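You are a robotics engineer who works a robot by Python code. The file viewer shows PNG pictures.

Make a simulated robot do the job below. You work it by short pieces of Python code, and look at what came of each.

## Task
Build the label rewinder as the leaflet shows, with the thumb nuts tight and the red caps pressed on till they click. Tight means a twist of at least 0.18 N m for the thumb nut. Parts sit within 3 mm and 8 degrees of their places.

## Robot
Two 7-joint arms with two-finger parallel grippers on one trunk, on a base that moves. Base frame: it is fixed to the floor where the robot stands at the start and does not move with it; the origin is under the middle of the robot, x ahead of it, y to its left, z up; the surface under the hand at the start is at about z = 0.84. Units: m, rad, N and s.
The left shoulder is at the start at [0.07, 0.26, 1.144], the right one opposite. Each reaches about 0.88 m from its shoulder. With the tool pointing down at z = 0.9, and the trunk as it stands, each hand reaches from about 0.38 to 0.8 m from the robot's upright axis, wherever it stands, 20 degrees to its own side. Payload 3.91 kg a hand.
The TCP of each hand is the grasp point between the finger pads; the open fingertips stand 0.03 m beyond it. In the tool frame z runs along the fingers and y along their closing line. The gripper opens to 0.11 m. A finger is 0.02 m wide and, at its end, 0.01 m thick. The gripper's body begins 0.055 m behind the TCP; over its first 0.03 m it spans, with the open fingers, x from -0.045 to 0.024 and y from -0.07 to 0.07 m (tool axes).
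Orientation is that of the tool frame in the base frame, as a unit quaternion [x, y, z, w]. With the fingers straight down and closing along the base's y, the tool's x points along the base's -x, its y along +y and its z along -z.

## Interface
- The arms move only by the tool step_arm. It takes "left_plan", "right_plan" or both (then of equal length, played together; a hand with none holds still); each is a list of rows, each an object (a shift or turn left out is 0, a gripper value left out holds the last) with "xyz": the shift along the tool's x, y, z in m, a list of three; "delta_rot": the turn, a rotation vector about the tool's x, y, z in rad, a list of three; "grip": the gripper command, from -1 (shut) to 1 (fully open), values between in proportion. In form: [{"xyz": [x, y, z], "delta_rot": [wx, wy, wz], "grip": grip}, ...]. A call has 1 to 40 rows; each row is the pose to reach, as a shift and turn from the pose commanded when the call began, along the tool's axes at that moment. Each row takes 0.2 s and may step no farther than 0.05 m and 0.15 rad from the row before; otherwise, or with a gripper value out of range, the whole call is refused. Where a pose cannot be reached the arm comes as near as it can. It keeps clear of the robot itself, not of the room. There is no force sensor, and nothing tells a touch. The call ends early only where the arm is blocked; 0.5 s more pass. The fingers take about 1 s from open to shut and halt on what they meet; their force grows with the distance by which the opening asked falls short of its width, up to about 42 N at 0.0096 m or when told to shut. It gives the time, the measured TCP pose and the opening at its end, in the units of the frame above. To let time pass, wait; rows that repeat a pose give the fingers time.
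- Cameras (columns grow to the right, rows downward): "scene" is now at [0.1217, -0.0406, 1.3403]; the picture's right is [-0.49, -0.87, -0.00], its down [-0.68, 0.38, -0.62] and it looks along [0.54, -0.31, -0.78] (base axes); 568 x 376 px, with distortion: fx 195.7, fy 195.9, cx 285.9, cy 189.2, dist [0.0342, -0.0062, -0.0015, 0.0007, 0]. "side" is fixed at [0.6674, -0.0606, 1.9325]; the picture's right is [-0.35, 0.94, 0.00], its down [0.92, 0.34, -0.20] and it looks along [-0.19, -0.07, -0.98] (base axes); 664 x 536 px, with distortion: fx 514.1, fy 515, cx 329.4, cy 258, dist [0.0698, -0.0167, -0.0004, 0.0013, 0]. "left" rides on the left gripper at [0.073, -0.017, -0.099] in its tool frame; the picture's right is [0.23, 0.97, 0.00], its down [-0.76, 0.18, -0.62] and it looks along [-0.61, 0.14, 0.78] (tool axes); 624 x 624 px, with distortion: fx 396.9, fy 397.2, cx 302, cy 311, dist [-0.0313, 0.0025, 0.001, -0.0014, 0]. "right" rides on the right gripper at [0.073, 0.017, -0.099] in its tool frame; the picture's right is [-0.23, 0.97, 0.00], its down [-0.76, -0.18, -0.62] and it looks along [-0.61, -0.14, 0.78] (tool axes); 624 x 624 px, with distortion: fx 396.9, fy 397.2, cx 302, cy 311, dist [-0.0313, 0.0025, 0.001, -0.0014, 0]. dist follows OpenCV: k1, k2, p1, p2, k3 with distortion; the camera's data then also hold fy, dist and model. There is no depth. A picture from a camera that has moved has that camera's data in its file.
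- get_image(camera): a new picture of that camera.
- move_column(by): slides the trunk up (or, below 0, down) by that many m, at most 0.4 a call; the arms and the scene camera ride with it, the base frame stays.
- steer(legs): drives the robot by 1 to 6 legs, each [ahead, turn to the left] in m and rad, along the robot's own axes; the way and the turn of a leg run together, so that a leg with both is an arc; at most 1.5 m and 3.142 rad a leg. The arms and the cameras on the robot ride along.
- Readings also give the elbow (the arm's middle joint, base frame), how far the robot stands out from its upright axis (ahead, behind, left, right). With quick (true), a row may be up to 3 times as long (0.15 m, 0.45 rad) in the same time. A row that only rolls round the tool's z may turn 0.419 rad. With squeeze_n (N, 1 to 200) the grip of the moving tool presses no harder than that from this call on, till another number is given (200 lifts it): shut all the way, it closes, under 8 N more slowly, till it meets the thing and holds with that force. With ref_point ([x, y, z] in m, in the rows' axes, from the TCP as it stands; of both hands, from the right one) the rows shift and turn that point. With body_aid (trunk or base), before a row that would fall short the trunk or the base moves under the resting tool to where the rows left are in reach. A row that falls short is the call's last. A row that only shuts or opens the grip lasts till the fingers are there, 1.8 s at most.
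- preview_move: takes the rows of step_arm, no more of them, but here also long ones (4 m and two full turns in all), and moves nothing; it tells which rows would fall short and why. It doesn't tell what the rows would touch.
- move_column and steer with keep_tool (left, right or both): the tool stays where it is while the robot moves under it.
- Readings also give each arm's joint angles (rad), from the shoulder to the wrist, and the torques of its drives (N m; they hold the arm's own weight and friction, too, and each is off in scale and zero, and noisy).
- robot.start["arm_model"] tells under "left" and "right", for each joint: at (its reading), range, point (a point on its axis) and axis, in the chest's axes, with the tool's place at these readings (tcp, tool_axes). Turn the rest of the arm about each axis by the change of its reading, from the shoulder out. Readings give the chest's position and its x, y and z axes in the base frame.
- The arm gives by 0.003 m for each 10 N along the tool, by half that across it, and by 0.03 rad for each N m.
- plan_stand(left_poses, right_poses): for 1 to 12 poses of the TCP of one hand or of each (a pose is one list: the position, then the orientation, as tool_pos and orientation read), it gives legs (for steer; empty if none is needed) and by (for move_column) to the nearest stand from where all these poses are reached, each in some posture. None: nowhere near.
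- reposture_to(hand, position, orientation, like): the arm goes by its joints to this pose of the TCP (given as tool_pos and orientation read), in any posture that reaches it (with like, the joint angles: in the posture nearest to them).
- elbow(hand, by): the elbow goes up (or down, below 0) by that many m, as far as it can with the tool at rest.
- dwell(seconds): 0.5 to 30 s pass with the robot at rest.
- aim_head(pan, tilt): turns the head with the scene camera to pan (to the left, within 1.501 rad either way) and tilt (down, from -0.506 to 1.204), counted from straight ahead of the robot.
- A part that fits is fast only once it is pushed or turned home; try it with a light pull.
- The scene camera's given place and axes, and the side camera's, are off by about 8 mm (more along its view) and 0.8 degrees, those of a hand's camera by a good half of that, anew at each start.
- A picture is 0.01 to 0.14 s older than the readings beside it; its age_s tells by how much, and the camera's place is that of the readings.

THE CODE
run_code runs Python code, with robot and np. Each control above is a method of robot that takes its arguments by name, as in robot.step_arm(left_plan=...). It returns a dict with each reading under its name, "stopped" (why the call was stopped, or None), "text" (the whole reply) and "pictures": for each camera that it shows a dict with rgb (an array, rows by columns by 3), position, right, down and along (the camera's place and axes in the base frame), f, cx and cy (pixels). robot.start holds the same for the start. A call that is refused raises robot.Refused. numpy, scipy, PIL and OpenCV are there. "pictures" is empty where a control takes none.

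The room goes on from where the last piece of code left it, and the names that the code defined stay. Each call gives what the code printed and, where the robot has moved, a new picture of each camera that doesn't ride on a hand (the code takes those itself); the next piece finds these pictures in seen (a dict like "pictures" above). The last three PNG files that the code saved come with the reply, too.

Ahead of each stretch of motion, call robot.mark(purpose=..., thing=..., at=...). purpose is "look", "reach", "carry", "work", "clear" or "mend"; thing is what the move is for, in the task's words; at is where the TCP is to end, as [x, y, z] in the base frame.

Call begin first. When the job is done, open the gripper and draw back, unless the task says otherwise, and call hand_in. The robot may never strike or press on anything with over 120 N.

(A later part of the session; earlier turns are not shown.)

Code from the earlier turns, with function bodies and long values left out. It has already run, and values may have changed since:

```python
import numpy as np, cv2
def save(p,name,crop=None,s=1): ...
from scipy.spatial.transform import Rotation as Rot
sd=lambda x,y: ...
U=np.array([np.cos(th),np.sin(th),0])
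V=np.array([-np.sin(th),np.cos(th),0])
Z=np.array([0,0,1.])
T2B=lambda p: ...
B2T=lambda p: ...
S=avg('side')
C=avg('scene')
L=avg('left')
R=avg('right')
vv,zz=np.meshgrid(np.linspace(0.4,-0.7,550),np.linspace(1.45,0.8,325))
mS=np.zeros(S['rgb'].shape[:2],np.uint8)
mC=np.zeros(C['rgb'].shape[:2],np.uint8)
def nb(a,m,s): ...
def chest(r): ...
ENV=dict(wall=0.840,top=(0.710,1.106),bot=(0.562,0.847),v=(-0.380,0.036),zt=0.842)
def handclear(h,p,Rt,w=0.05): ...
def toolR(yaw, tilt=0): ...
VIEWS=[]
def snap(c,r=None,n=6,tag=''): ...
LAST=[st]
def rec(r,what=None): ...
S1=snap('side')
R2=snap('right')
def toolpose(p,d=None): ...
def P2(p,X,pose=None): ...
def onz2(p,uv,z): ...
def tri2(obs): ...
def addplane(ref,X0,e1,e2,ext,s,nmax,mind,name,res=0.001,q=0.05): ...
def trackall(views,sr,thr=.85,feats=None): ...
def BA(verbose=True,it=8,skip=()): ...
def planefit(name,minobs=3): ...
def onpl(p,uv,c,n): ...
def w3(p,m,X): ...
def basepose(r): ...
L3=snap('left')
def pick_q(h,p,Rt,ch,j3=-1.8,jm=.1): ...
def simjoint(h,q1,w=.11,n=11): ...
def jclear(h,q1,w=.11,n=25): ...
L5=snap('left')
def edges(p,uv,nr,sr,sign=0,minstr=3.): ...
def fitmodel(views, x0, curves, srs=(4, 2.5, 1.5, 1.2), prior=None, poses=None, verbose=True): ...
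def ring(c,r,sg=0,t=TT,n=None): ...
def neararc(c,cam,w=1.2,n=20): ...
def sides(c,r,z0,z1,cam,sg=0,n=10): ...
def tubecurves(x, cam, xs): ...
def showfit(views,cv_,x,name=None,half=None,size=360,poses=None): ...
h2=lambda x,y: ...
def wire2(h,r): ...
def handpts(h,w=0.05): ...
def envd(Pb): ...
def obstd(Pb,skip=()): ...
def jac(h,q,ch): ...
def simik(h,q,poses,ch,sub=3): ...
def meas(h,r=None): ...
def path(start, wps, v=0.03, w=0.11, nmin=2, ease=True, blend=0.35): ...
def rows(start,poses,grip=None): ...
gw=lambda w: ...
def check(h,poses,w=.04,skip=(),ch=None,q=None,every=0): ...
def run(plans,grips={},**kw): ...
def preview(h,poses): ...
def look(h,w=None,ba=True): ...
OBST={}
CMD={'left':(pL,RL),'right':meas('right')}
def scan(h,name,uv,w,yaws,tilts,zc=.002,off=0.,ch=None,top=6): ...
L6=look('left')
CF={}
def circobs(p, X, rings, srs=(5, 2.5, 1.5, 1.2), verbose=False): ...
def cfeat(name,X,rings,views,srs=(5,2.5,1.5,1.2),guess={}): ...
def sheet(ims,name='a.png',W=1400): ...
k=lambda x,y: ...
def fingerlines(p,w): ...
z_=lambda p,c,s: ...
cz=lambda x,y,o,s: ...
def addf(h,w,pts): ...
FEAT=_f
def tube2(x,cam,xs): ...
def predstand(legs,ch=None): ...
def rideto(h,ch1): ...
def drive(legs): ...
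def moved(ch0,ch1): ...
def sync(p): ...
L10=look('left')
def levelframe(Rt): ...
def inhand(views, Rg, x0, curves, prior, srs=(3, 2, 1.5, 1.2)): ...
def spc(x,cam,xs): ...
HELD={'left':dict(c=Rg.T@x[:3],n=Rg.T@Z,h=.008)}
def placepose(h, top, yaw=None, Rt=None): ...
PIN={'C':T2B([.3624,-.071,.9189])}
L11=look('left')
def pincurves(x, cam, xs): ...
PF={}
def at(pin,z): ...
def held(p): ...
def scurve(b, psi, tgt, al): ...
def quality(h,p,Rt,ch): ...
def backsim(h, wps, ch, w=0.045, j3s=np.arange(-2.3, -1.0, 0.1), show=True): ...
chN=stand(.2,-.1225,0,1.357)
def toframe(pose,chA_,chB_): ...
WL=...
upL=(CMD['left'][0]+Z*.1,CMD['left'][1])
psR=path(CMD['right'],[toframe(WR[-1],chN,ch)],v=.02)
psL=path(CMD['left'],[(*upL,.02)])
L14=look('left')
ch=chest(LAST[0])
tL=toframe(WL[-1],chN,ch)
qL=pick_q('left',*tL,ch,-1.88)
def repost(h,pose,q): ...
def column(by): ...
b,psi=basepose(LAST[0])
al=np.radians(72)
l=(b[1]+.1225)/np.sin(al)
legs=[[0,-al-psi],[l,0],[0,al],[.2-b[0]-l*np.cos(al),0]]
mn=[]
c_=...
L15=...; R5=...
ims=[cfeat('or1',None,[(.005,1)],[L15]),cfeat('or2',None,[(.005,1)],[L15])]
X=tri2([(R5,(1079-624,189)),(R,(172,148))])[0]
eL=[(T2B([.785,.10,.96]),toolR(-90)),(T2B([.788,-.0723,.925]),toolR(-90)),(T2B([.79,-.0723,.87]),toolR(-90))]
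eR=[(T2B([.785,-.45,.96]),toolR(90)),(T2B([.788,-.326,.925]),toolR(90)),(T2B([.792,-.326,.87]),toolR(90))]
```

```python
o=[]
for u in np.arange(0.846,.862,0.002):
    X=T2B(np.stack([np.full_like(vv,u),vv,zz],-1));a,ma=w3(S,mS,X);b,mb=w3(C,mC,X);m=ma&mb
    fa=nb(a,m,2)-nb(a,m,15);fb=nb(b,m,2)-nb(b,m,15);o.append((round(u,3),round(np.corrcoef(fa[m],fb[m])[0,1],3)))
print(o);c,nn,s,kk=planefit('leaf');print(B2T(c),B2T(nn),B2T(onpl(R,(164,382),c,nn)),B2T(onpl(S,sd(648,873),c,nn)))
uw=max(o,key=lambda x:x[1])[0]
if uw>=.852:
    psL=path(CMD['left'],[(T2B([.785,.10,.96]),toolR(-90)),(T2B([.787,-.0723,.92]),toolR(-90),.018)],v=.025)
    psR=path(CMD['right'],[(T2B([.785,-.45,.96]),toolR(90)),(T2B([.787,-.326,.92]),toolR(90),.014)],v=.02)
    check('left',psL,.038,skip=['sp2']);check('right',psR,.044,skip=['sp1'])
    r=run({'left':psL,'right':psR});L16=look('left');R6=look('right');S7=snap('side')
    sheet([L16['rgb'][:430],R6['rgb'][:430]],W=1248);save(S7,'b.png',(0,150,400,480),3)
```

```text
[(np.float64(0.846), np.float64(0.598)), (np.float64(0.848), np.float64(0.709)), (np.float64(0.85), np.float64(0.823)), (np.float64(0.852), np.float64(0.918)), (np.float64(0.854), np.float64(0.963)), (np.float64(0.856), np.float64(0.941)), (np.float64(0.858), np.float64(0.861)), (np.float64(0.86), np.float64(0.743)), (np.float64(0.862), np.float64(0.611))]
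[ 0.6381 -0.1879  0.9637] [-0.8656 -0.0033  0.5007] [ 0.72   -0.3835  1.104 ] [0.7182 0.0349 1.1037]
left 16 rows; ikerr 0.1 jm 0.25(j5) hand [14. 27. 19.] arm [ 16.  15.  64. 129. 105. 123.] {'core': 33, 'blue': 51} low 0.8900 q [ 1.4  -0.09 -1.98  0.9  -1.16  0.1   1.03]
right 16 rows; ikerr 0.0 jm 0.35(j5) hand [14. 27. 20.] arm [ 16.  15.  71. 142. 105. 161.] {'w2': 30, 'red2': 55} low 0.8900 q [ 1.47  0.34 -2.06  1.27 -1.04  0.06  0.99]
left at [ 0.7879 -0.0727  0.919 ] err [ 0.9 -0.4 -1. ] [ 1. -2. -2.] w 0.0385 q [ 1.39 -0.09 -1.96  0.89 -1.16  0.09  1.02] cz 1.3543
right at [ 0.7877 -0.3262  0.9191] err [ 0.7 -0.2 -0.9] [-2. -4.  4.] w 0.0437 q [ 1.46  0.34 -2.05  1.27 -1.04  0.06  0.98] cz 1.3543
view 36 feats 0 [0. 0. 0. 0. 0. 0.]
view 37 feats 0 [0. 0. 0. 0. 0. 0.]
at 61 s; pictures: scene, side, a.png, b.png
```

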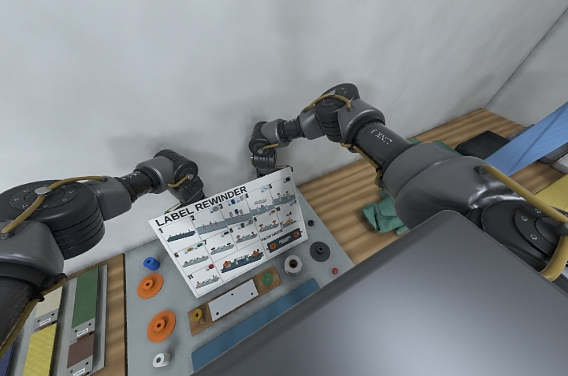

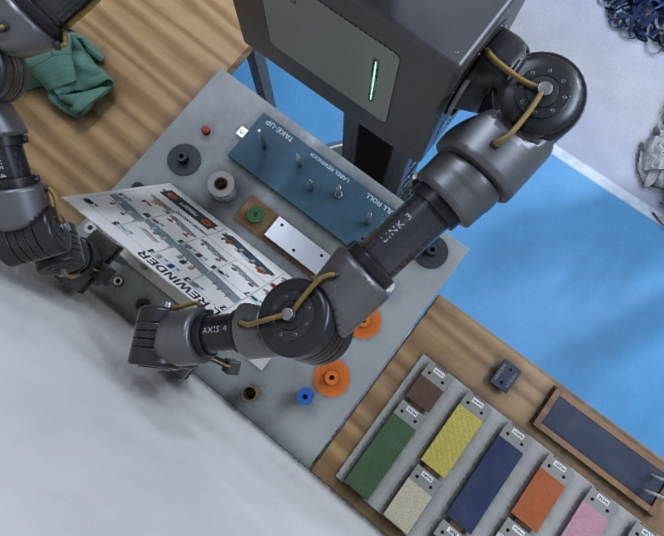

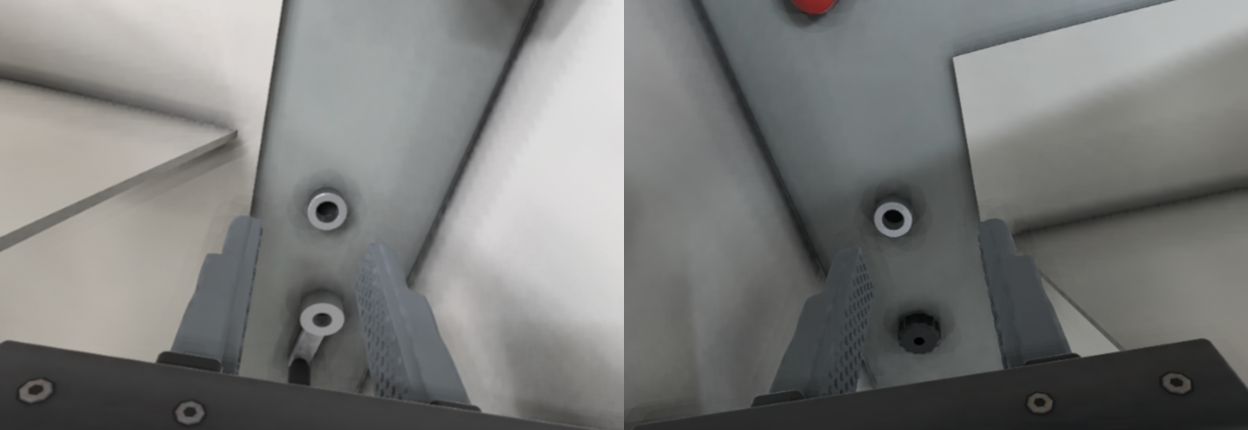

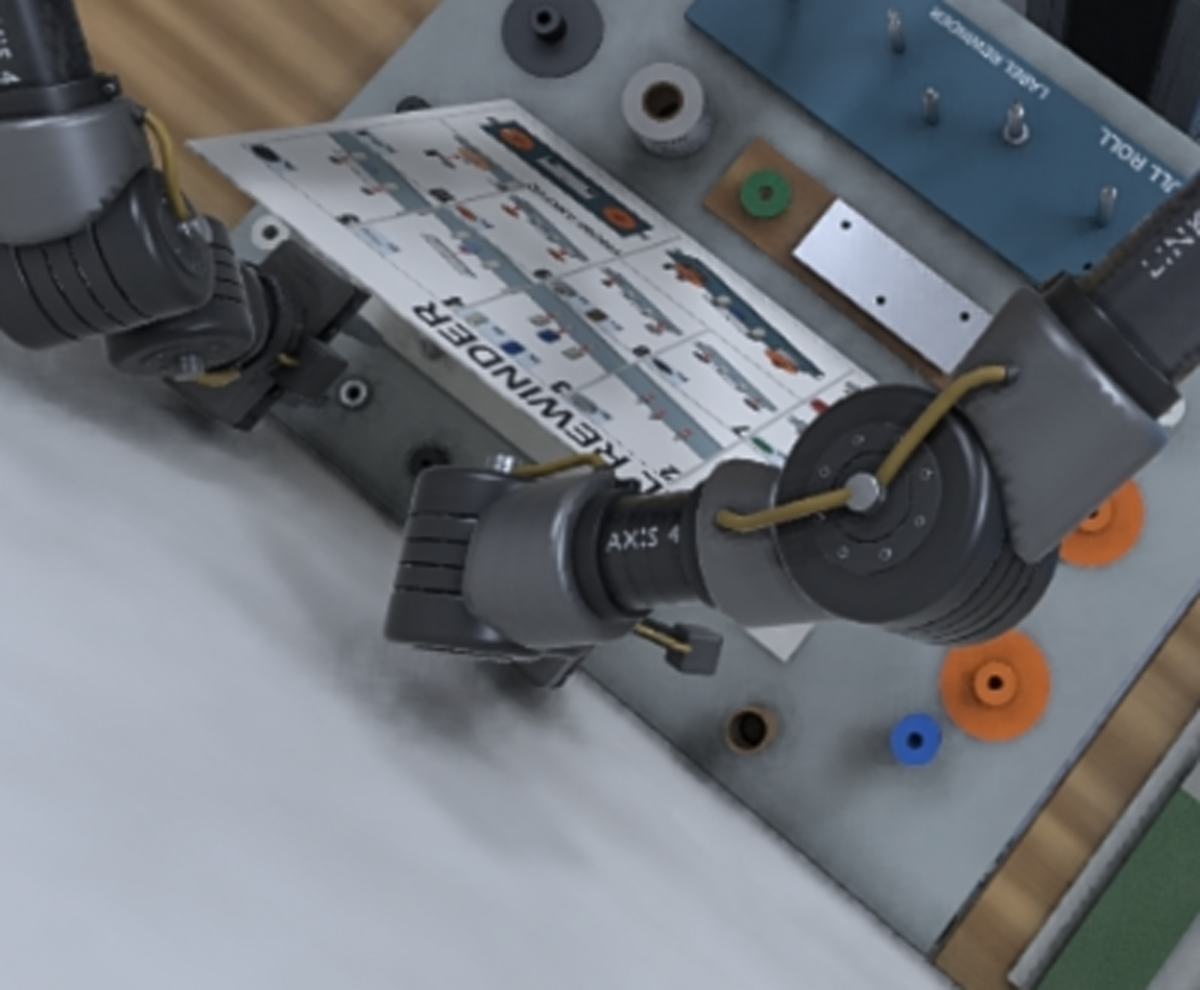

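```python
ims=[cfeat('sp2',None,[(.009,-1),(.0053,1)],[L16],guess={L16['id']:(327,210)}),cfeat('sp1',None,[(.009,-1),(.0053,1)],[R6],guess={R6['id']:(893-624,218)})]
X=tri2([(L16,(323,319)),(S1,sd(432,838))])[0];ims.append(cfeat('crank',X,[(.0053,1)],[L16,S1],srs=(3,2,1.2)))
X=tri2([(R6,(919-624,341)),(S1,sd(306,733))])[0];ims.append(cfeat('nut1',X,[(.003,1)],[R6,S1],srs=(2,1.5,1.2)))
BA(2)
for n in ('sp1','sp2','crank','nut1'):print(n,B2T(CF[n]['X']),max([np.abs(P2(VIEWS[v],CF[n]['X'])-uv).max() for v,uv in CF[n]['obs'].items()]).round(2))
print('plate corner',B2T(tri2([(R5,(894-624,276)),(R6,(954-624,58)),(S,sd(216,570))])[0]))
print('plate edge L',[B2T(onz2(L16,uv,.843)) for uv in [(282,2),(252,210)]],'table edge',[B2T(onz2(L16,uv,.8385)) for uv in [(537,2),(411,275)]],[B2T(onz2(R6,uv,.8385)) for uv in [(699-624,2),(824-624,268)]])
print('rib',[B2T(onpl(L16,uv,T2B([0,-.045,0]),V)) for uv in [(236,131),(0,241)]])
sheet(ims+[z_(L16,(265,270,375,395),5),z_(R6,(250,290,340,370),7)])
```

```text
sp2 36 [ 0.7967 -0.0721  0.8465] [0.009  0.0052] | 
sp1 37 [ 0.8031 -0.3245  0.8465] [0.0091 0.0053] | 
crank 36 [ 0.8101 -0.133   0.8481] [0.0051] | crank 4 [ 0.8094 -0.1325  0.8481] [0.0047] | 
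nut1 37 [ 0.8085 -0.2495  0.8516] [0.0031] | nut1 4 [ 0.8087 -0.2496  0.8516] [0.0028] | 
left [ 8.   0.   5.7 -1.5 -2.9  0.8] +- [0.7 0.7 0.6 0.2 0.2 0.4]
right [ 8.5  1.  -4.8  3.1  2.1 -5.2] +- [0.8 0.9 0.7 0.4 0.3 0.5]
scene [ 6.3  0.5 -4.2 -0.5  2.8 -2.8] +- [0.7 0.7 0.5 0.6 0.6 0.5]
side [-3.9 -6.6 -2.5 -1.4  1.7 -7.5] +- [0.8 0.8 0.6 0.9 0.9 0.6]
36 left 2 med 0.02 bad 0 [ 0.   0.1 -0.  -0.4  0.1 -0. ]
37 right 2 med 0.01 bad 0 [-0.  -0.  -0.   0.1 -0.   0. ]
sp1 [ 0.803  -0.3251  0.848 ] 0.01
sp2 [ 0.7961 -0.0718  0.8474] 0.18
crank [ 0.8094 -0.1322  0.8492] 0.04
nut1 [ 0.8087 -0.2496  0.8517] 0.04
plate corner [ 0.7619 -0.3835  0.8402]
plate edge L [array([ 0.7613, -0.0011,  0.843 ]), array([ 0.7627, -0.0805,  0.843 ])] table edge [array([0.851 , 0.0206, 0.8385]), array([ 0.8508, -0.1001,  0.8385])] [array([ 0.8508, -0.4226,  0.8385]), array([ 0.8493, -0.302 ,  0.8385])]
rib [array([ 0.752 , -0.045 ,  0.8524]), array([ 0.7232, -0.045 ,  0.9544])]
at 61 s; pictures: a.png
```

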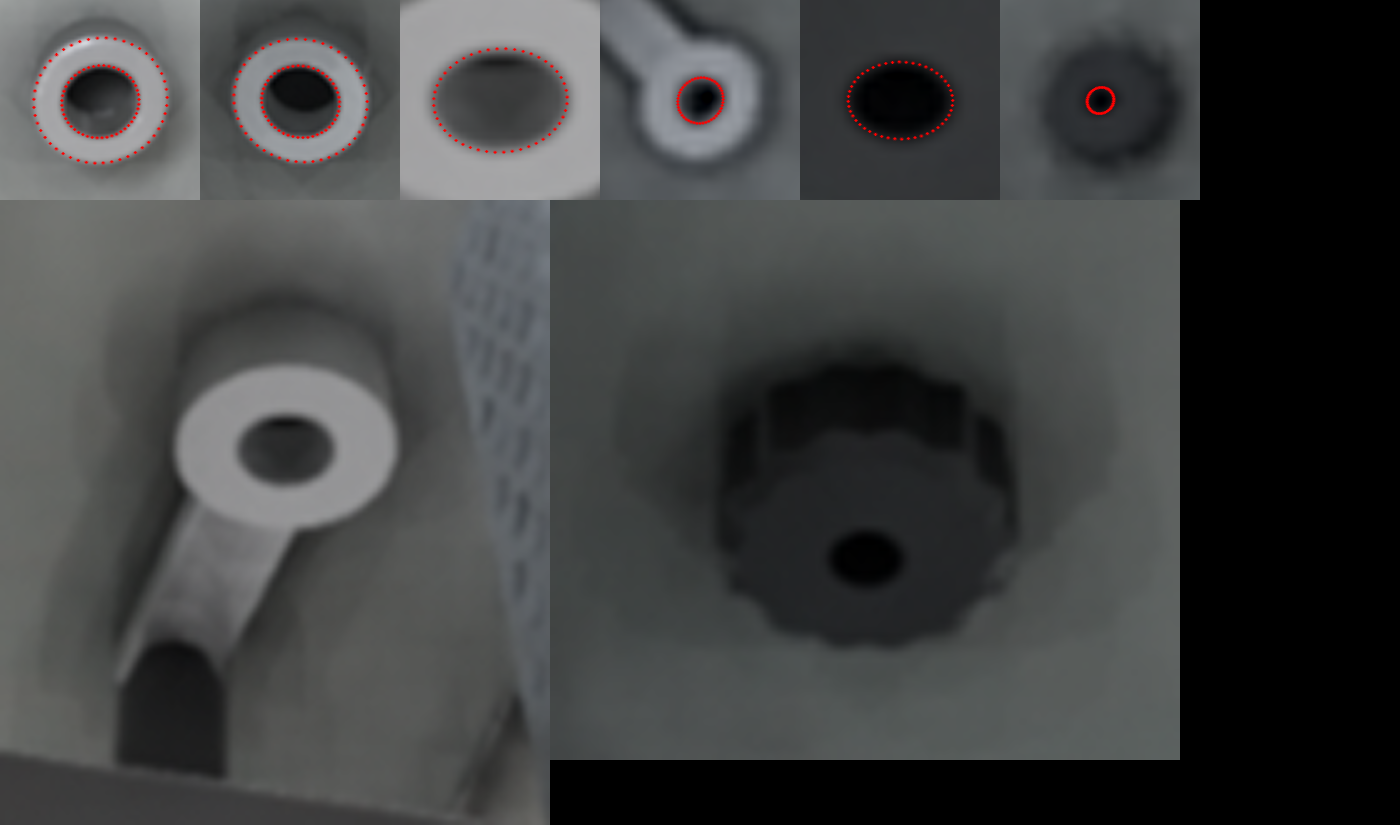

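```python
ENV['zt']=.839;sync(L16);sync(R6)
gL=(T2B([.791,-.0719,.8706]),toolR(-90));gR=(T2B([.7945,-.325,.8706]),toolR(90))
psL=path(CMD['left'],[(gL[0]+Z*.016,gL[1],.015),(*gL,.006)]);psR=path(CMD['right'],[(gR[0]+Z*.016,gR[1],.015),(*gR,.006)])
check('left',psL,.033,skip=['sp2']);check('right',psR,.040,skip=['sp1'])
r=run({'left':psL,'right':psR},{'left':gw(.033),'right':gw(.040)})
L17=look('left',ba=False);R7=look('right',ba=False)
for p,n in ((L17,'sp2'),(R7,'sp1')):
    uv,x,fn=circobs(p,CF[n]['X'],CF[n]['rings']);CF[n]['obs'][p['id']]=uv
BA(False)
for p,n in ((L17,'sp2'),(R7,'sp1')):
    Rt,t=toolpose(p);print(n,B2T(CF[n]['X']),'in tool',(CF[n]['X']-t)@Rt,B2T(t))
sheet([z_(L17,(200,160,420,340),3),z_(R7,(200,160,420,340),3)],W=1320)
```

```text
left 7 rows; ikerr 0.1 jm 0.23(j2) hand [10. 40. 10.] arm [ 14.  13.  46.  99.  56. 111.] {'crank': 38, 'crankh': 66} low 0.8406 q [ 1.29 -0.17 -2.05  0.67 -1.09  0.14  0.93]
right 7 rows; ikerr 0.0 jm 0.43(j5) hand [ 7. 41. 14.] arm [  9.  18.  62. 122.  56. 152.] {'nut1': 54, 'red2': 71} low 0.8406 q [ 1.37  0.28 -2.09  1.1  -0.97  0.07  0.91]
left at [ 0.7911 -0.0737  0.87  ] err [ 0.1 -1.8 -0.6] [ 4. -2.  1.] w 0.0332 q [ 1.29 -0.17 -2.04  0.67 -1.09  0.14  0.92] cz 1.3544
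right at [ 0.7945 -0.325   0.8706] err [ 0. -0.  0.] [-2.  3. -4.] w 0.0403 q [ 1.37  0.27 -2.08  1.1  -0.98  0.07  0.9 ] cz 1.3544
sp2 [ 0.7959 -0.0721  0.8462] in tool [0.0009 0.0051 0.024 ] [ 0.7909 -0.073   0.8703]
sp1 [ 0.803  -0.3251  0.8481] in tool [ 0.0005 -0.0086  0.0226] [ 0.7943 -0.3245  0.8707]
at 63 s; pictures: scene, side, a.png
```

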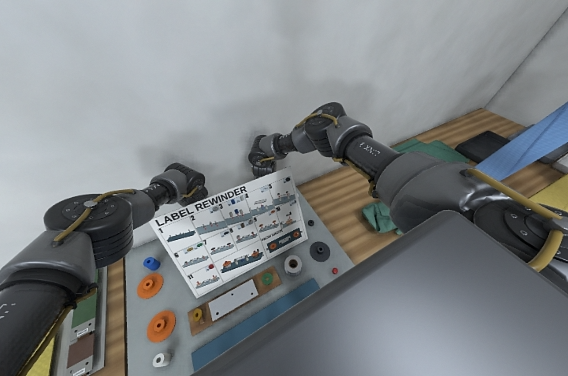

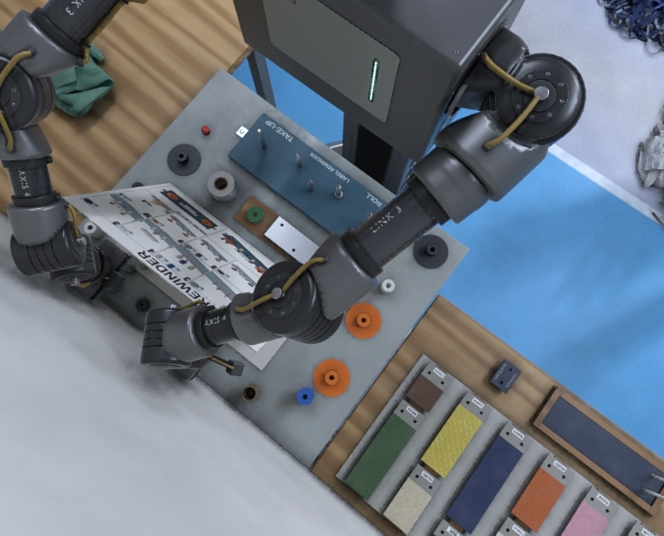

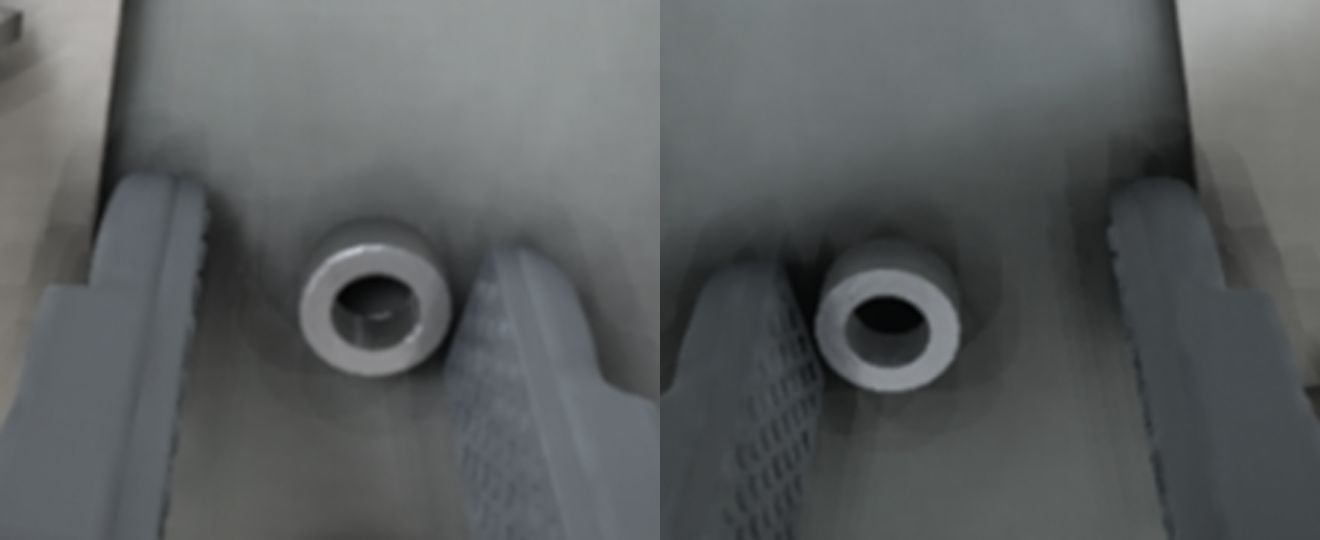

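```python
r=run({'left':[CMD['left']],'right':[CMD['right']]},{'left':-1,'right':-1})
RG={'left':toolpose(L17)[0],'right':toolpose(R7)[0]}
if r['left_width']>.013 and r['right_width']>.013:
    robot.mark(purpose='carry',thing='spacers to the middle and right guide pins',at=at('C',.98).tolist())
    psL=path(CMD['left'],[(T2B([.787,-.072,.925]),toolR(-90),.015),(T2B([.785,.11,.96]),toolR(-90),.022),(T2B([.74,.135,1.0]),toolR(-90))],v=.025)
    psR=path(CMD['right'],[(T2B([.787,-.325,.925]),toolR(90),.015),(T2B([.785,-.46,.96]),toolR(90),.017),(T2B([.74,-.485,1.0]),toolR(90))],v=.025)
    OBST.pop('sp1');OBST.pop('sp2');check('left',psL,.018);check('right',psR,.018)
    r=run({'left':psL,'right':psR});L18=look('left',ba=False);R8=look('right',ba=False)
    sheet([z_(L18,(200,160,420,340),3),z_(R8,(200,160,420,340),3)],W=1320)
    for back in (.26,.3,.34):
        ch1=predstand([[-back,0]]);print(back)
        for h,v_,u_,yw in (('left',-.1255,.39,-90),('right',-.18,.363,90)):
            ps=path(rideto(h,ch1),[(T2B([u_,v_,.98]),toolR(yw)),(T2B([u_,v_,.882]),toolR(yw))]);check(h,ps,.018,ch=ch1,skip=['pinA','pinB'])
```

```text
left at [ 0.791  -0.0724  0.8709] err [-0.  -0.5  0.3] [ 4. -2.  1.] w 0.0165 q [ 1.29 -0.17 -2.04  0.66 -1.09  0.14  0.92] cz 1.3543
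right at [ 0.7947 -0.3252  0.8704] err [ 0.2 -0.2 -0.2] [-2.  3. -4.] w 0.0166 q [ 1.37  0.27 -2.08  1.09 -0.98  0.07  0.9 ] cz 1.3543
left 17 rows; ikerr 0.1 jm 0.21(j5) hand [11. 27. 12.] arm [ 14.  15.  49. 101.  61. 112.] {'core': 34, 'crank': 38} low 0.8464 q [ 1.56  0.53 -1.88  1.61 -1.25 -0.02  1.06]
right 17 rows; ikerr 0.1 jm 0.34(j5) hand [ 8. 27. 15.] arm [  9.  16.  63. 125.  61. 153.] {'w2': 33, 'nut1': 53} low 0.8463 q [ 1.66  0.77 -2.08  1.61 -1.13  0.05  0.85]
left at [0.7392 0.1365 0.9995] err [-0.8  1.5 -0.5] [ 0.  0. -2.] w 0.0165 q [ 1.55  0.53 -1.9   1.61 -1.23 -0.03  1.07] cz 1.3605
right at [ 0.7402 -0.4877  1.001 ] err [ 0.2 -2.7  1. ] [-2.  3. -4.] w 0.0166 q [ 1.66  0.77 -2.11  1.61 -1.1   0.04  0.85] cz 1.3605
0.26
left 15 rows; ikerr 0.1 jm 0.16(j5) hand [325. 142. 157.] arm [322. 218. 240. 308.  67. 117.] {'pinC': 37, 'pinL': 45} low 0.8520 q [ 1.29 -0.08 -1.95  1.37 -1.16 -0.21  1.45]
right 17 rows; ikerr 0.1 jm 0.26(j5) hand [325. 146. 169.] arm [325. 221. 244. 298.  67. 135.] {'pinR': 15, 'pinC': 65} low 0.8520 q [ 1.34  0.1  -2.06  1.67 -1.08 -0.28  1.58]
0.3
left 14 rows; ikerr 0.0 jm 0.18(j5) hand [364. 157. 157.] arm [360. 228. 245. 344.  67. 116.] {'pinL': 34, 'pinC': 37} low 0.8520 q [ 1.3  -0.1  -1.96  1.2  -1.14 -0.13  1.32]
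right 16 rows; ikerr 0.1 jm 0.28(j5) hand [364. 174. 188.] arm [364. 251. 267. 334.  67. 135.] {'pinR': 15, 'pinC': 65} low 0.8520 q [ 1.35  0.09 -2.05  1.53 -1.06 -0.2   1.46]
0.34
left 14 rows; ikerr 0.0 jm 0.20(j5) hand [402. 157. 157.] arm [398. 225. 245. 380.  67. 113.] {'pinL': 31, 'pinC': 37} low 0.8520 q [ 1.31 -0.15 -1.98  0.99 -1.12 -0.02  1.18]
right 16 rows; ikerr 0.0 jm 0.29(j5) hand [403. 180. 198.] arm [402. 252. 272. 369.  67. 134.] {'pinR': 15, 'pinC': 65} low 0.8520 q [ 1.36  0.06 -2.05  1.37 -1.05 -0.11  1.34]
at 68 s; pictures: scene, side, a.png
```

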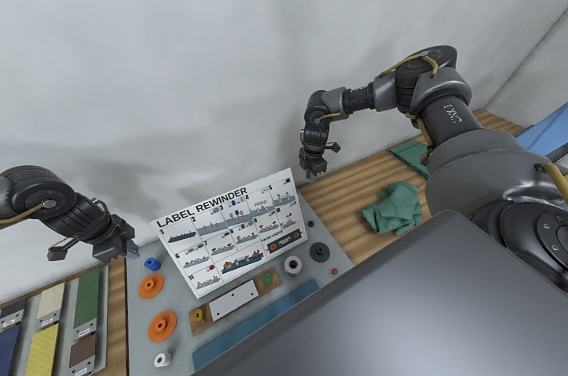

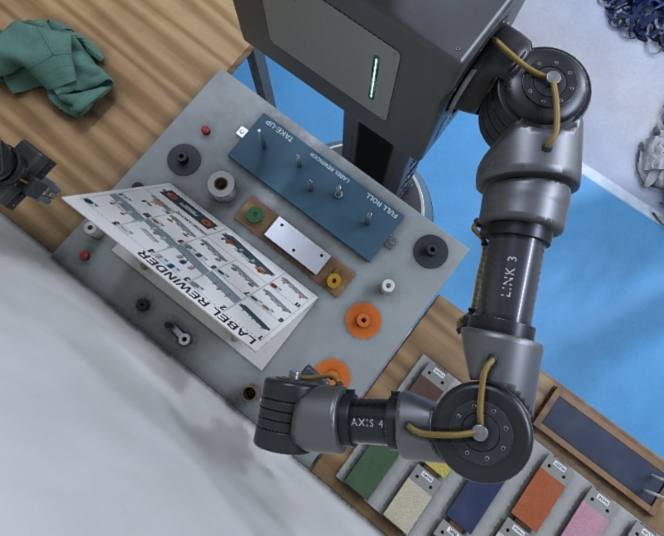

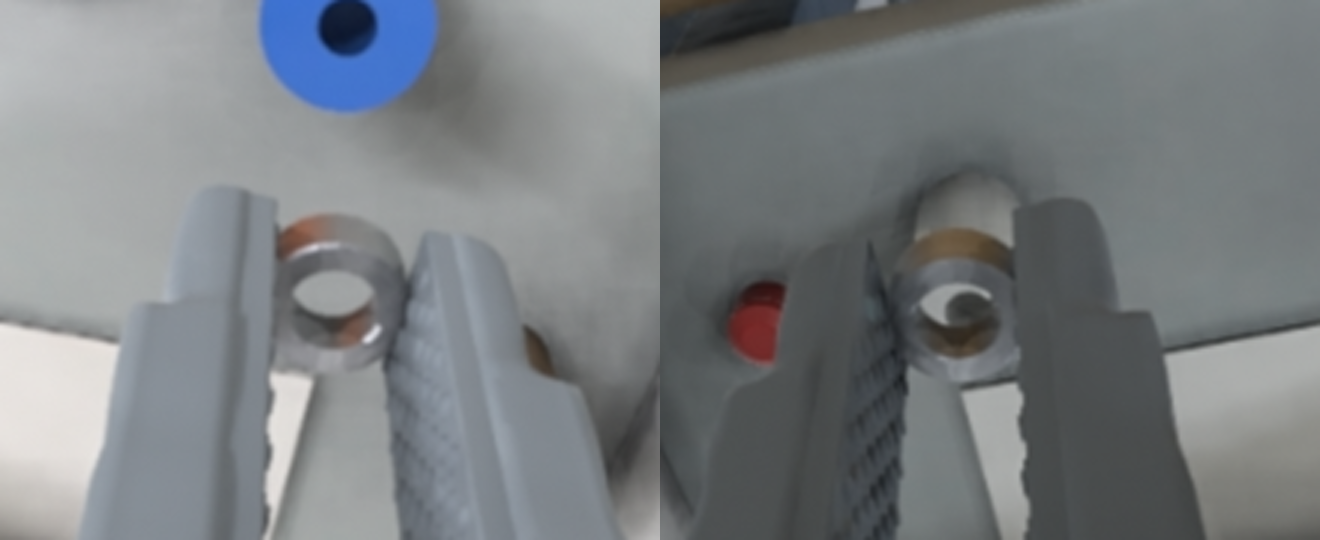

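```python
drive([[-.27,0]])
L19=look('left');R9=look('right')
x=fitmodel([L14,L,R2],[*T2B([.3903,-.1255,0])[:2],.005,.8505,.003,.912,.9],pincurves,srs=(3,2,1.5,1.2),prior=[.003,.003,.0002,.001,.0005,.003,1e-5]);PF['B']=x;print(B2T([x[0],x[1],x[5]]),x[2:]);PIN['B']=np.array([x[0],x[1],x[5]+.001])
a=showfit([L14,L,R2],pincurves,x,size=250)
ims=[a]
for h,vs,x0 in (('left',[L18,L19],[.0009,0,.0233]),('right',[R8,R9],[.0005,0,.0232])):
    x,im=inhand(vs,RG[h],[*(RG[h]@np.array(x0)),.009,.0053,.0074],spc,[.001,.001,.0005,.00005,.00005,.0003]);print(h,RG[h].T@x[:3],x[3:]);ims.append(im)
    HELD[h]=dict(c=RG[h].T@x[:3],n=RG[h].T@Z,h=.008)
sheet(ims)
sync(L19);sync(R9)
hv=placepose('left',PIN['B']+Z*.032,-90)
ps=path(CMD['left'],[(hv[0]+T2B([.01,.05,.02]),hv[1],.035),(*hv,.02)]);check('left',ps,.018,skip=['pinB'])
r=run({'left':ps});L20=look('left')
x=fitmodel([L20,L14,L,R2],PF['B'],pincurves,srs=(2,1.5,1.2),prior=[.003,.003,.0002,.001,.0005,.003,1e-5]);PF['B']=x;print(B2T([x[0],x[1],x[5]]),x[2:]);PIN['B']=np.array([x[0],x[1],x[5]+.001])
c,n=held(L20);print(B2T(c-PIN['B'])*1000,n)
sheet([showfit([L20],pincurves,x,size=500),z_(L20,(210,100,410,320),3)],'b.png',1100)
```

```text
None [-0.0622 -0.1224] 0.8 {'left': array([-1.2,  1. ,  2. ]), 'right': array([-0.3, -1. ,  3.5])}
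view 43 feats 11 [ 0.  -0.   0.   0.2  0.2  0. ]
view 44 feats 1 [ 0.1 -0.   0.1 -0.1  0.4  0.2]
   n 211 / 264 rms 0.13 sd [0.03 0.06 0.03 0.13 0.14 0.24 0.01]
[ 0.3909 -0.1255  0.91  ] [0.005  0.8512 0.0036 0.91   0.9   ]
   n 148 / 176 rms 0.19 sd [0.02 0.24 0.39 0.04 0.02 0.11]
left [ 0.0007 -0.      0.0231] [0.009  0.0054 0.0073]
   n 161 / 176 rms 0.17 sd [0.13 0.21 0.39 0.03 0.02 0.11]
right [-0.0001  0.0002  0.0228] [0.009  0.0054 0.0075]
left 12 rows; ikerr 0.1 jm 0.17(j5) hand [334. 150. 169.] arm [331. 227. 248. 331. 151. 128.] {'pinC': 38, 'pinA': 42} low 0.9361 q [ 1.43 -0.05 -1.85  1.53 -1.29 -0.12  1.56]
left at [ 0.3938 -0.1271  0.9645] err [ 2.8 -0.9 -1.6] [ 1. -4.  1.] w 0.0165 q [ 1.46 -0.06 -1.9   1.53 -1.24 -0.1   1.57] cz 1.3625
view 45 feats 28 [ 0.2 -0.   0.   0.6  0.5 -0.3]
   n 272 / 352 rms 0.13 sd [0.02 0.05 0.02 0.12 0.13 0.24 0.01]
[ 0.3909 -0.1256  0.91  ] [0.005  0.8512 0.0036 0.91   0.9   ]
[ 3.3189 -0.3594 30.1718] [0.0022 0.0029 1.    ]
at 72 s; pictures: scene, side, a.png, b.png
```

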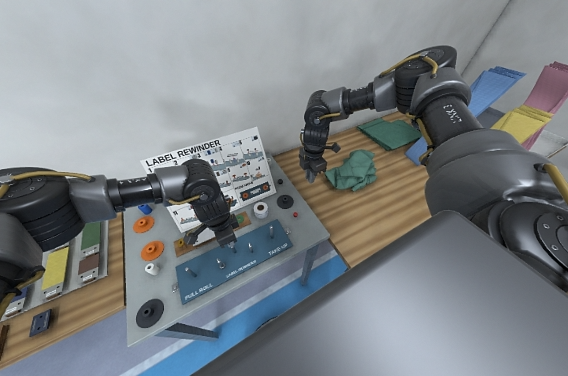

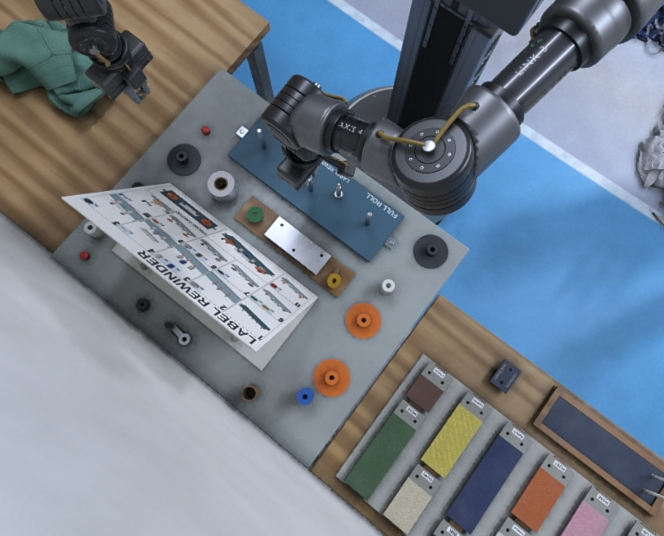

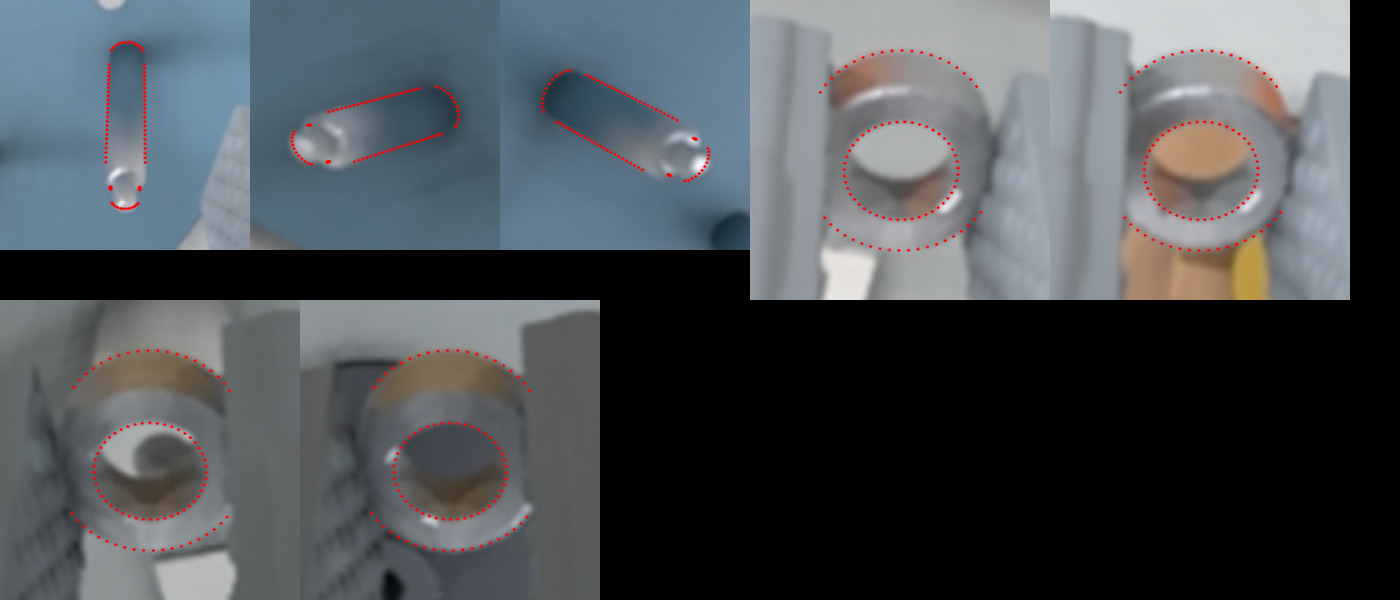

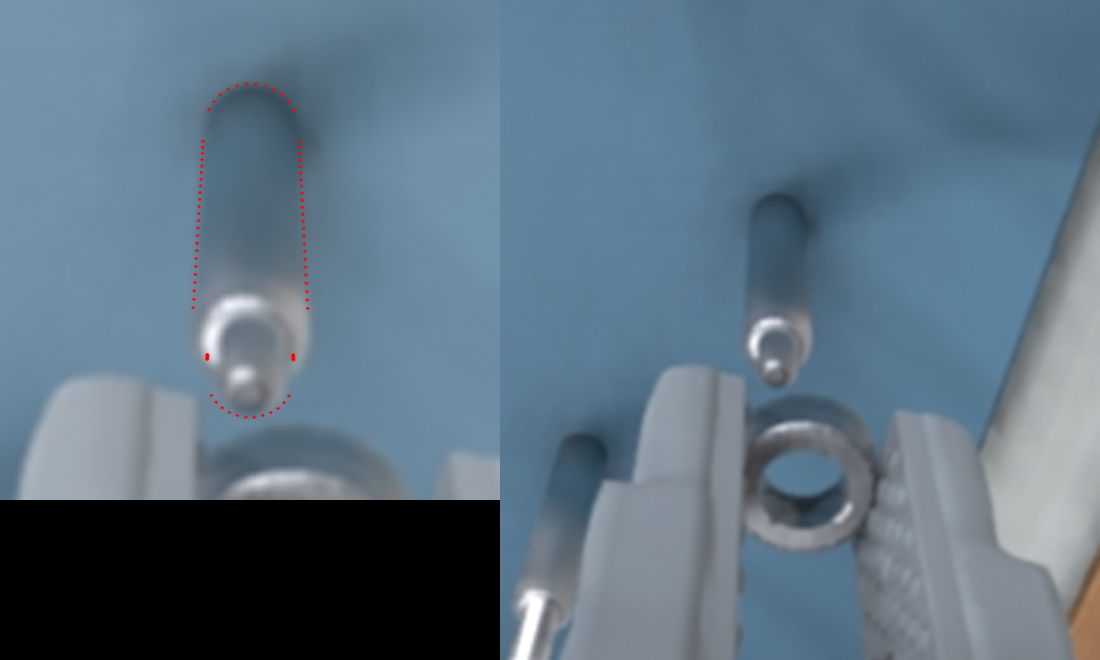

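```python
def thread(h,p,pin,z1,z2,v1=.008,v2=.005):
    sync(p);a=placepose(h,at(pin,z1));b=placepose(h,at(pin,z2))
    r=run({h:path(CMD[h],[(*a,v1),(*b,v2)])});q=look(h);c,n=held(q);print('off target mm',(B2T(c-at(pin,z2))*1000).round(2),'axis',(B2T(n)[:2]*1000).round(),r[h+'_joint torques']);return q
def slide(h,p,pin,z,v=.012,k=.5,show=True):
    c,n=held(p);e=(CMD[h][0]+np.array([0,0,z-c[2]])-(c-at(pin,c[2]))*k,CMD[h][1])
    r=run({h:path(CMD[h],[(*e,v)])});q=look(h);c,n=held(q);print('off target mm',(B2T(c-at(pin,z))*1000).round(2),r[h+'_joint torques']);return q
L21=thread('left',L20,'B',.926,.905)
x,im=inhand([L21],RG['left'],[*(RG['left']@HELD['left']['c']),.009,.0054,.0073],spc,[.001,.001,.0005,.00005,.00005,.0001]);print(RG['left'].T@x[:3])
sheet([im,z_(L21,(240,170,380,310),4)],W=900)
```

```text
left at [ 0.3903 -0.1263  0.928 ] err [-0.6 -0.  -0.2] [ 2. -2. -1.] w 0.0165 q [ 1.39 -0.06 -1.94  1.47 -1.19 -0.14  1.53] cz 1.3625
view 46 feats 21 [-0.   0.5 -0.1 -0.2  0.1  0.1]
off target mm [ 0.07  0.38 -0.22] axis [0. 4.] [21.37, -1.54, 7.04, 2.36, 0.05, 0.03, 0.15]
   n 70 / 88 rms 0.24 sd [0.03 0.24 0.39 0.04 0.03 0.09]
[ 0.0007 -0.0001  0.0229]
at 74 s; pictures: scene, side, a.png
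```

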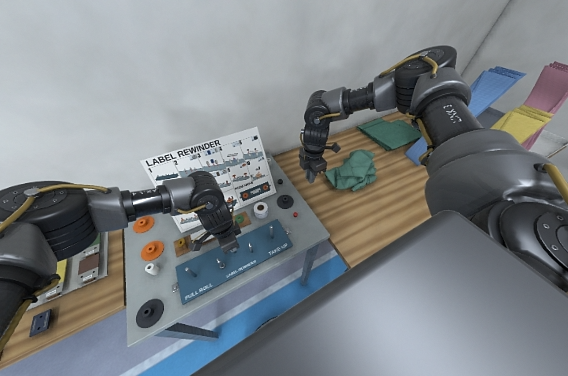

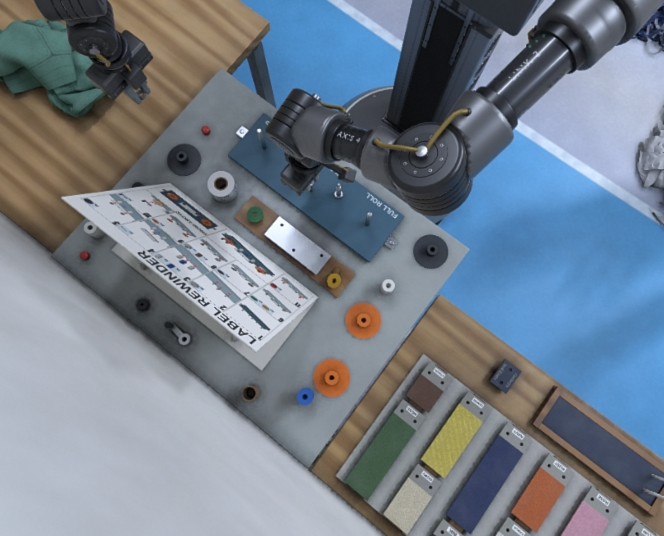

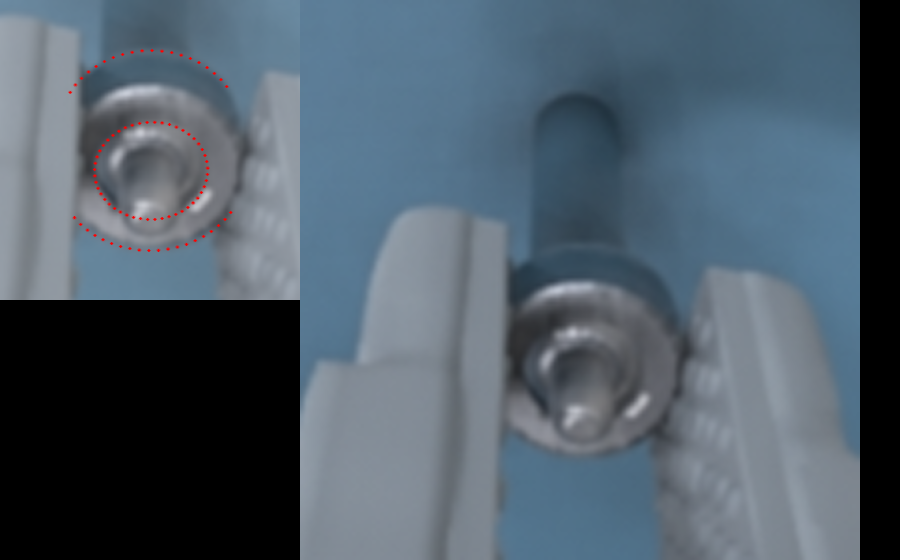

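```python
L22=slide('left',L21,'B',.8594)
ims=[cfeat('w1',T2B([.4643,.1385,.883]),[(.0053,1)],[L19,L,L3,S1],srs=(4,2,1.5,1.2))];BA(False);print(B2T(CF['w1']['X']))
x=fitmodel([L10,L3,L20,S1],[*T2B([.363,-.18,0])[:2],.005,.8508,.003,.919,.9],pincurves,srs=(3,2,1.5,1.2),prior=[.003,.003,.0002,.0005,.0002,.001,1e-5]);PF['A']=x;print(B2T([x[0],x[1],x[5]]),x[2:]);PIN['A']=np.array([x[0],x[1],.92])
ims.append(showfit([L10,L3,L20,S1],pincurves,x,size=200));sheet(ims)
robot.mark(purpose='clear',thing='spacer on the middle guide pin',at=(CMD['left'][0]+Z*.1).tolist())
r=run({'left':[CMD['left']]},{'left':gw(.04)})
hw=(CF['w1']['X']+Z*.055,toolR(-90))
psL=path(CMD['left'],[(CMD['left'][0]+Z*.085,CMD['left'][1],.022),(T2B([.42,.02,.985]),toolR(-90)),(*hw,.025)],v=.033);check('left',psL,.04,skip=['pinB','w1'])
hv=placepose('right',PIN['A']+Z*.036,90)
psR=[CMD['right']]*3+path(CMD['right'],[(hv[0]+T2B([.01,-.06,.02]),hv[1],.03),(*hv,.02)]);check('right',psR,.018,skip=['pinA'])
print(min(np.linalg.norm(a[0]-b[0]) for a,b in zip(psL,psR)))
```

```text
left at [ 0.3905 -0.1255  0.8824] err [-0.4  0.9 -0.4] [ 2. -2. -1.] w 0.0165 q [ 1.31 -0.08 -1.99  1.36 -1.13 -0.17  1.44] cz 1.3625
view 47 feats 18 [ 0.1 -0.4  0.   0.7 -0.1  0.2]
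off target mm [0.3  0.63 0.59] [20.55, -2.43, 6.38, 1.95, 0.25, -0.15, 0.08]
w1 43 [0.4624 0.1376 0.883 ] [0.0052] | w1 2 [0.4621 0.1374 0.883 ] [0.0047] | w1 12 [0.4623 0.1375 0.883 ] [0.0047] | w1 4 [0.4627 0.1374 0.883 ] [0.005] | 
[0.4624 0.1375 0.8827]
   n 146 / 352 rms 0.11 sd [0.17 0.14 0.12 0.46 0.14 0.78 0.01]
[ 0.3628 -0.1808  0.9191] [0.0049 0.8508 0.0031 0.9191 0.9   ]
left at [ 0.3908 -0.1259  0.8821] err [-0.2  0.5 -0.7] [-1.  5. -1.] w 0.0396 q [ 1.31 -0.09 -1.99  1.36 -1.13 -0.18  1.45] cz 1.3625
left 16 rows; ikerr 0.1 jm 0.21(j5) hand [339. 130. 153.] arm [331. 206. 242. 315.  76. 119.] {'pinL': 23, 'pinC': 28} low 0.8612 q [ 1.47  0.52 -1.99  1.57 -1.09 -0.09  1.03]
right 18 rows; ikerr 0.1 jm 0.26(j5) hand [330. 157. 183.] arm [330. 231. 257. 329. 164. 144.] {'pinR': 29, 'pinB': 59} low 0.9487 q [ 1.53  0.12 -1.96  1.86 -1.21 -0.16  1.74]
0.3506314056394706
at 76 s; pictures: scene, side, a.png
```

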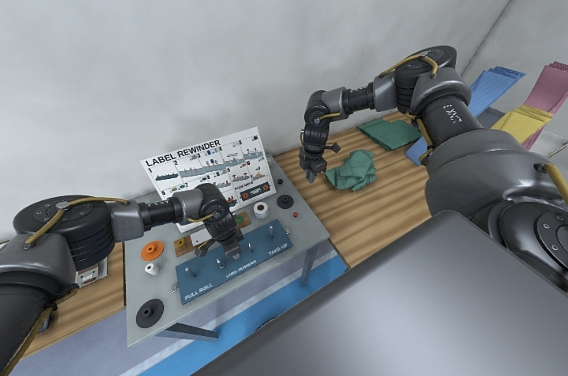

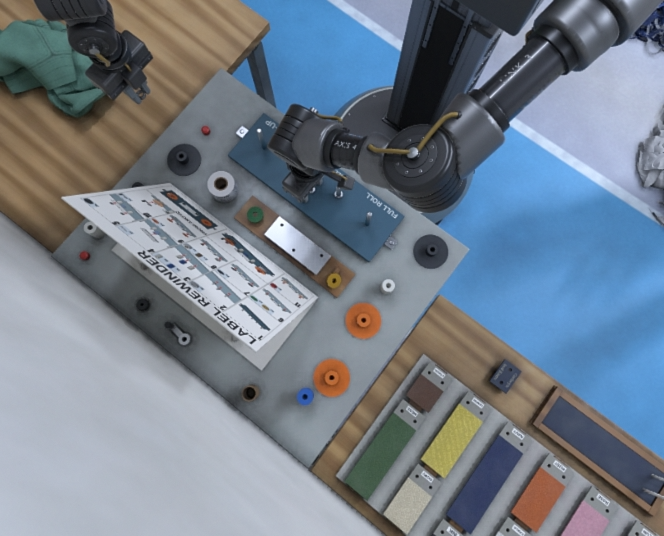

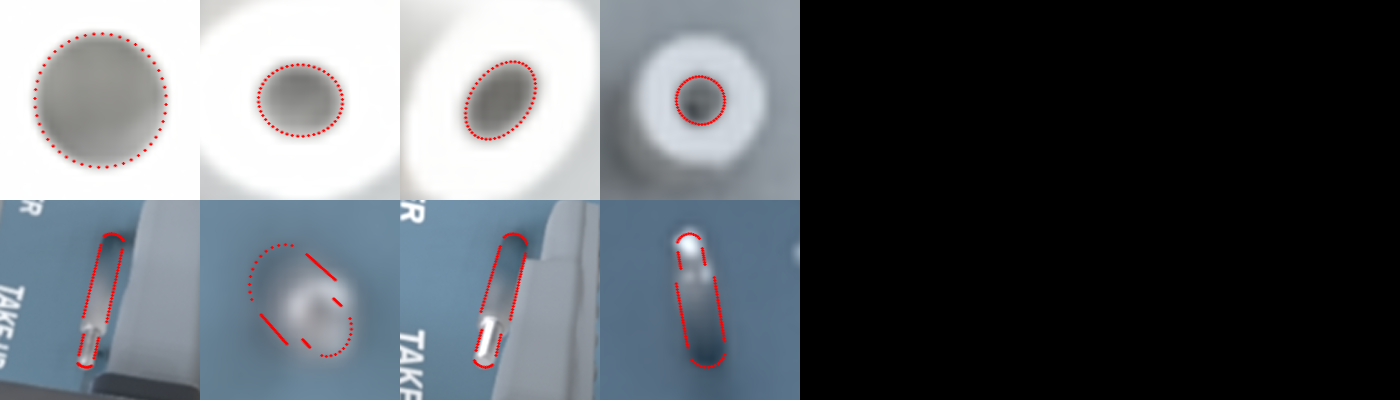

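```python
robot.mark(purpose='carry',thing='spacer to the right guide pin (left hand on to the white roller)',at=hv[0].tolist())
r=run({'left':psL,'right':psR},{'left':gw(.044)});R10=look('right');L23=look('left')
print(addplane(R10,T2B([.325,-.2,.8508]),V,U,(.13,.022),.007,20,.009,'base3',res=.0004,q=.1))
trackall([L,L3,L10,L11,L14,L20,S1],.002,feats=[f for f in FEAT if f['name']=='base3']);BA(False)
x=fitmodel([R10,L10,L20],PF['A'],pincurves,srs=(3,2,1.5,1.2),prior=[.003,.003,.0002,.0005,.0002,.001,1e-5]);PF['A']=x;print(B2T([x[0],x[1],x[5]]),x[2:]);PIN['A']=np.array([x[0],x[1],.92])
x1=fitmodel([R10],PF['A'],pincurves,srs=(1.5,1.2),prior=[.003,.003,.00001,.00001,.00001,.00001,1e-5]);print('R only',B2T([x1[0],x1[1],x1[5]]))
c,n=held(R10);print(B2T(c-PIN['A'])*1000,n)
sheet([showfit([R10],pincurves,x,size=430),R10['rgb'][:430]],'b.png',1100)
```

```text
left at [0.4626 0.1374 0.9396] err [ 0.2 -0.2  1.9] [0. 3. 1.] w 0.0437 q [ 1.47  0.52 -2.01  1.57 -1.09 -0.09  1.04] cz 1.3633
right at [ 0.3675 -0.1811  0.977 ] err [ 4.5 -0.3 -1.8] [-1.  0. -2.] w 0.0166 q [ 1.52  0.13 -1.96  1.84 -1.21 -0.16  1.71] cz 1.3633
view 48 feats 25 [-0.4 -0.4 -0.   0.1 -0.6 -0.2]
view 49 feats 2 [ 0.1 -0.  -0.2 -0.3  0.7 -0.2]
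9
   n 67 / 264 rms 0.14 sd [0.09 0.17 0.04 0.5  0.08 1.   0.01]
[ 0.363  -0.1806  0.9191] [0.0049 0.8508 0.0029 0.9191 0.9   ]
   n 67 / 88 rms 0.14 sd [0.04 0.07 0.01 0.01 0.01 0.01 0.01]
R only [ 0.363  -0.1806  0.9191]
[ 5.0875 -0.0452 34.2927] [ 0.0018 -0.0008  1.    ]
at 80 s; pictures: scene, side, b.png
```

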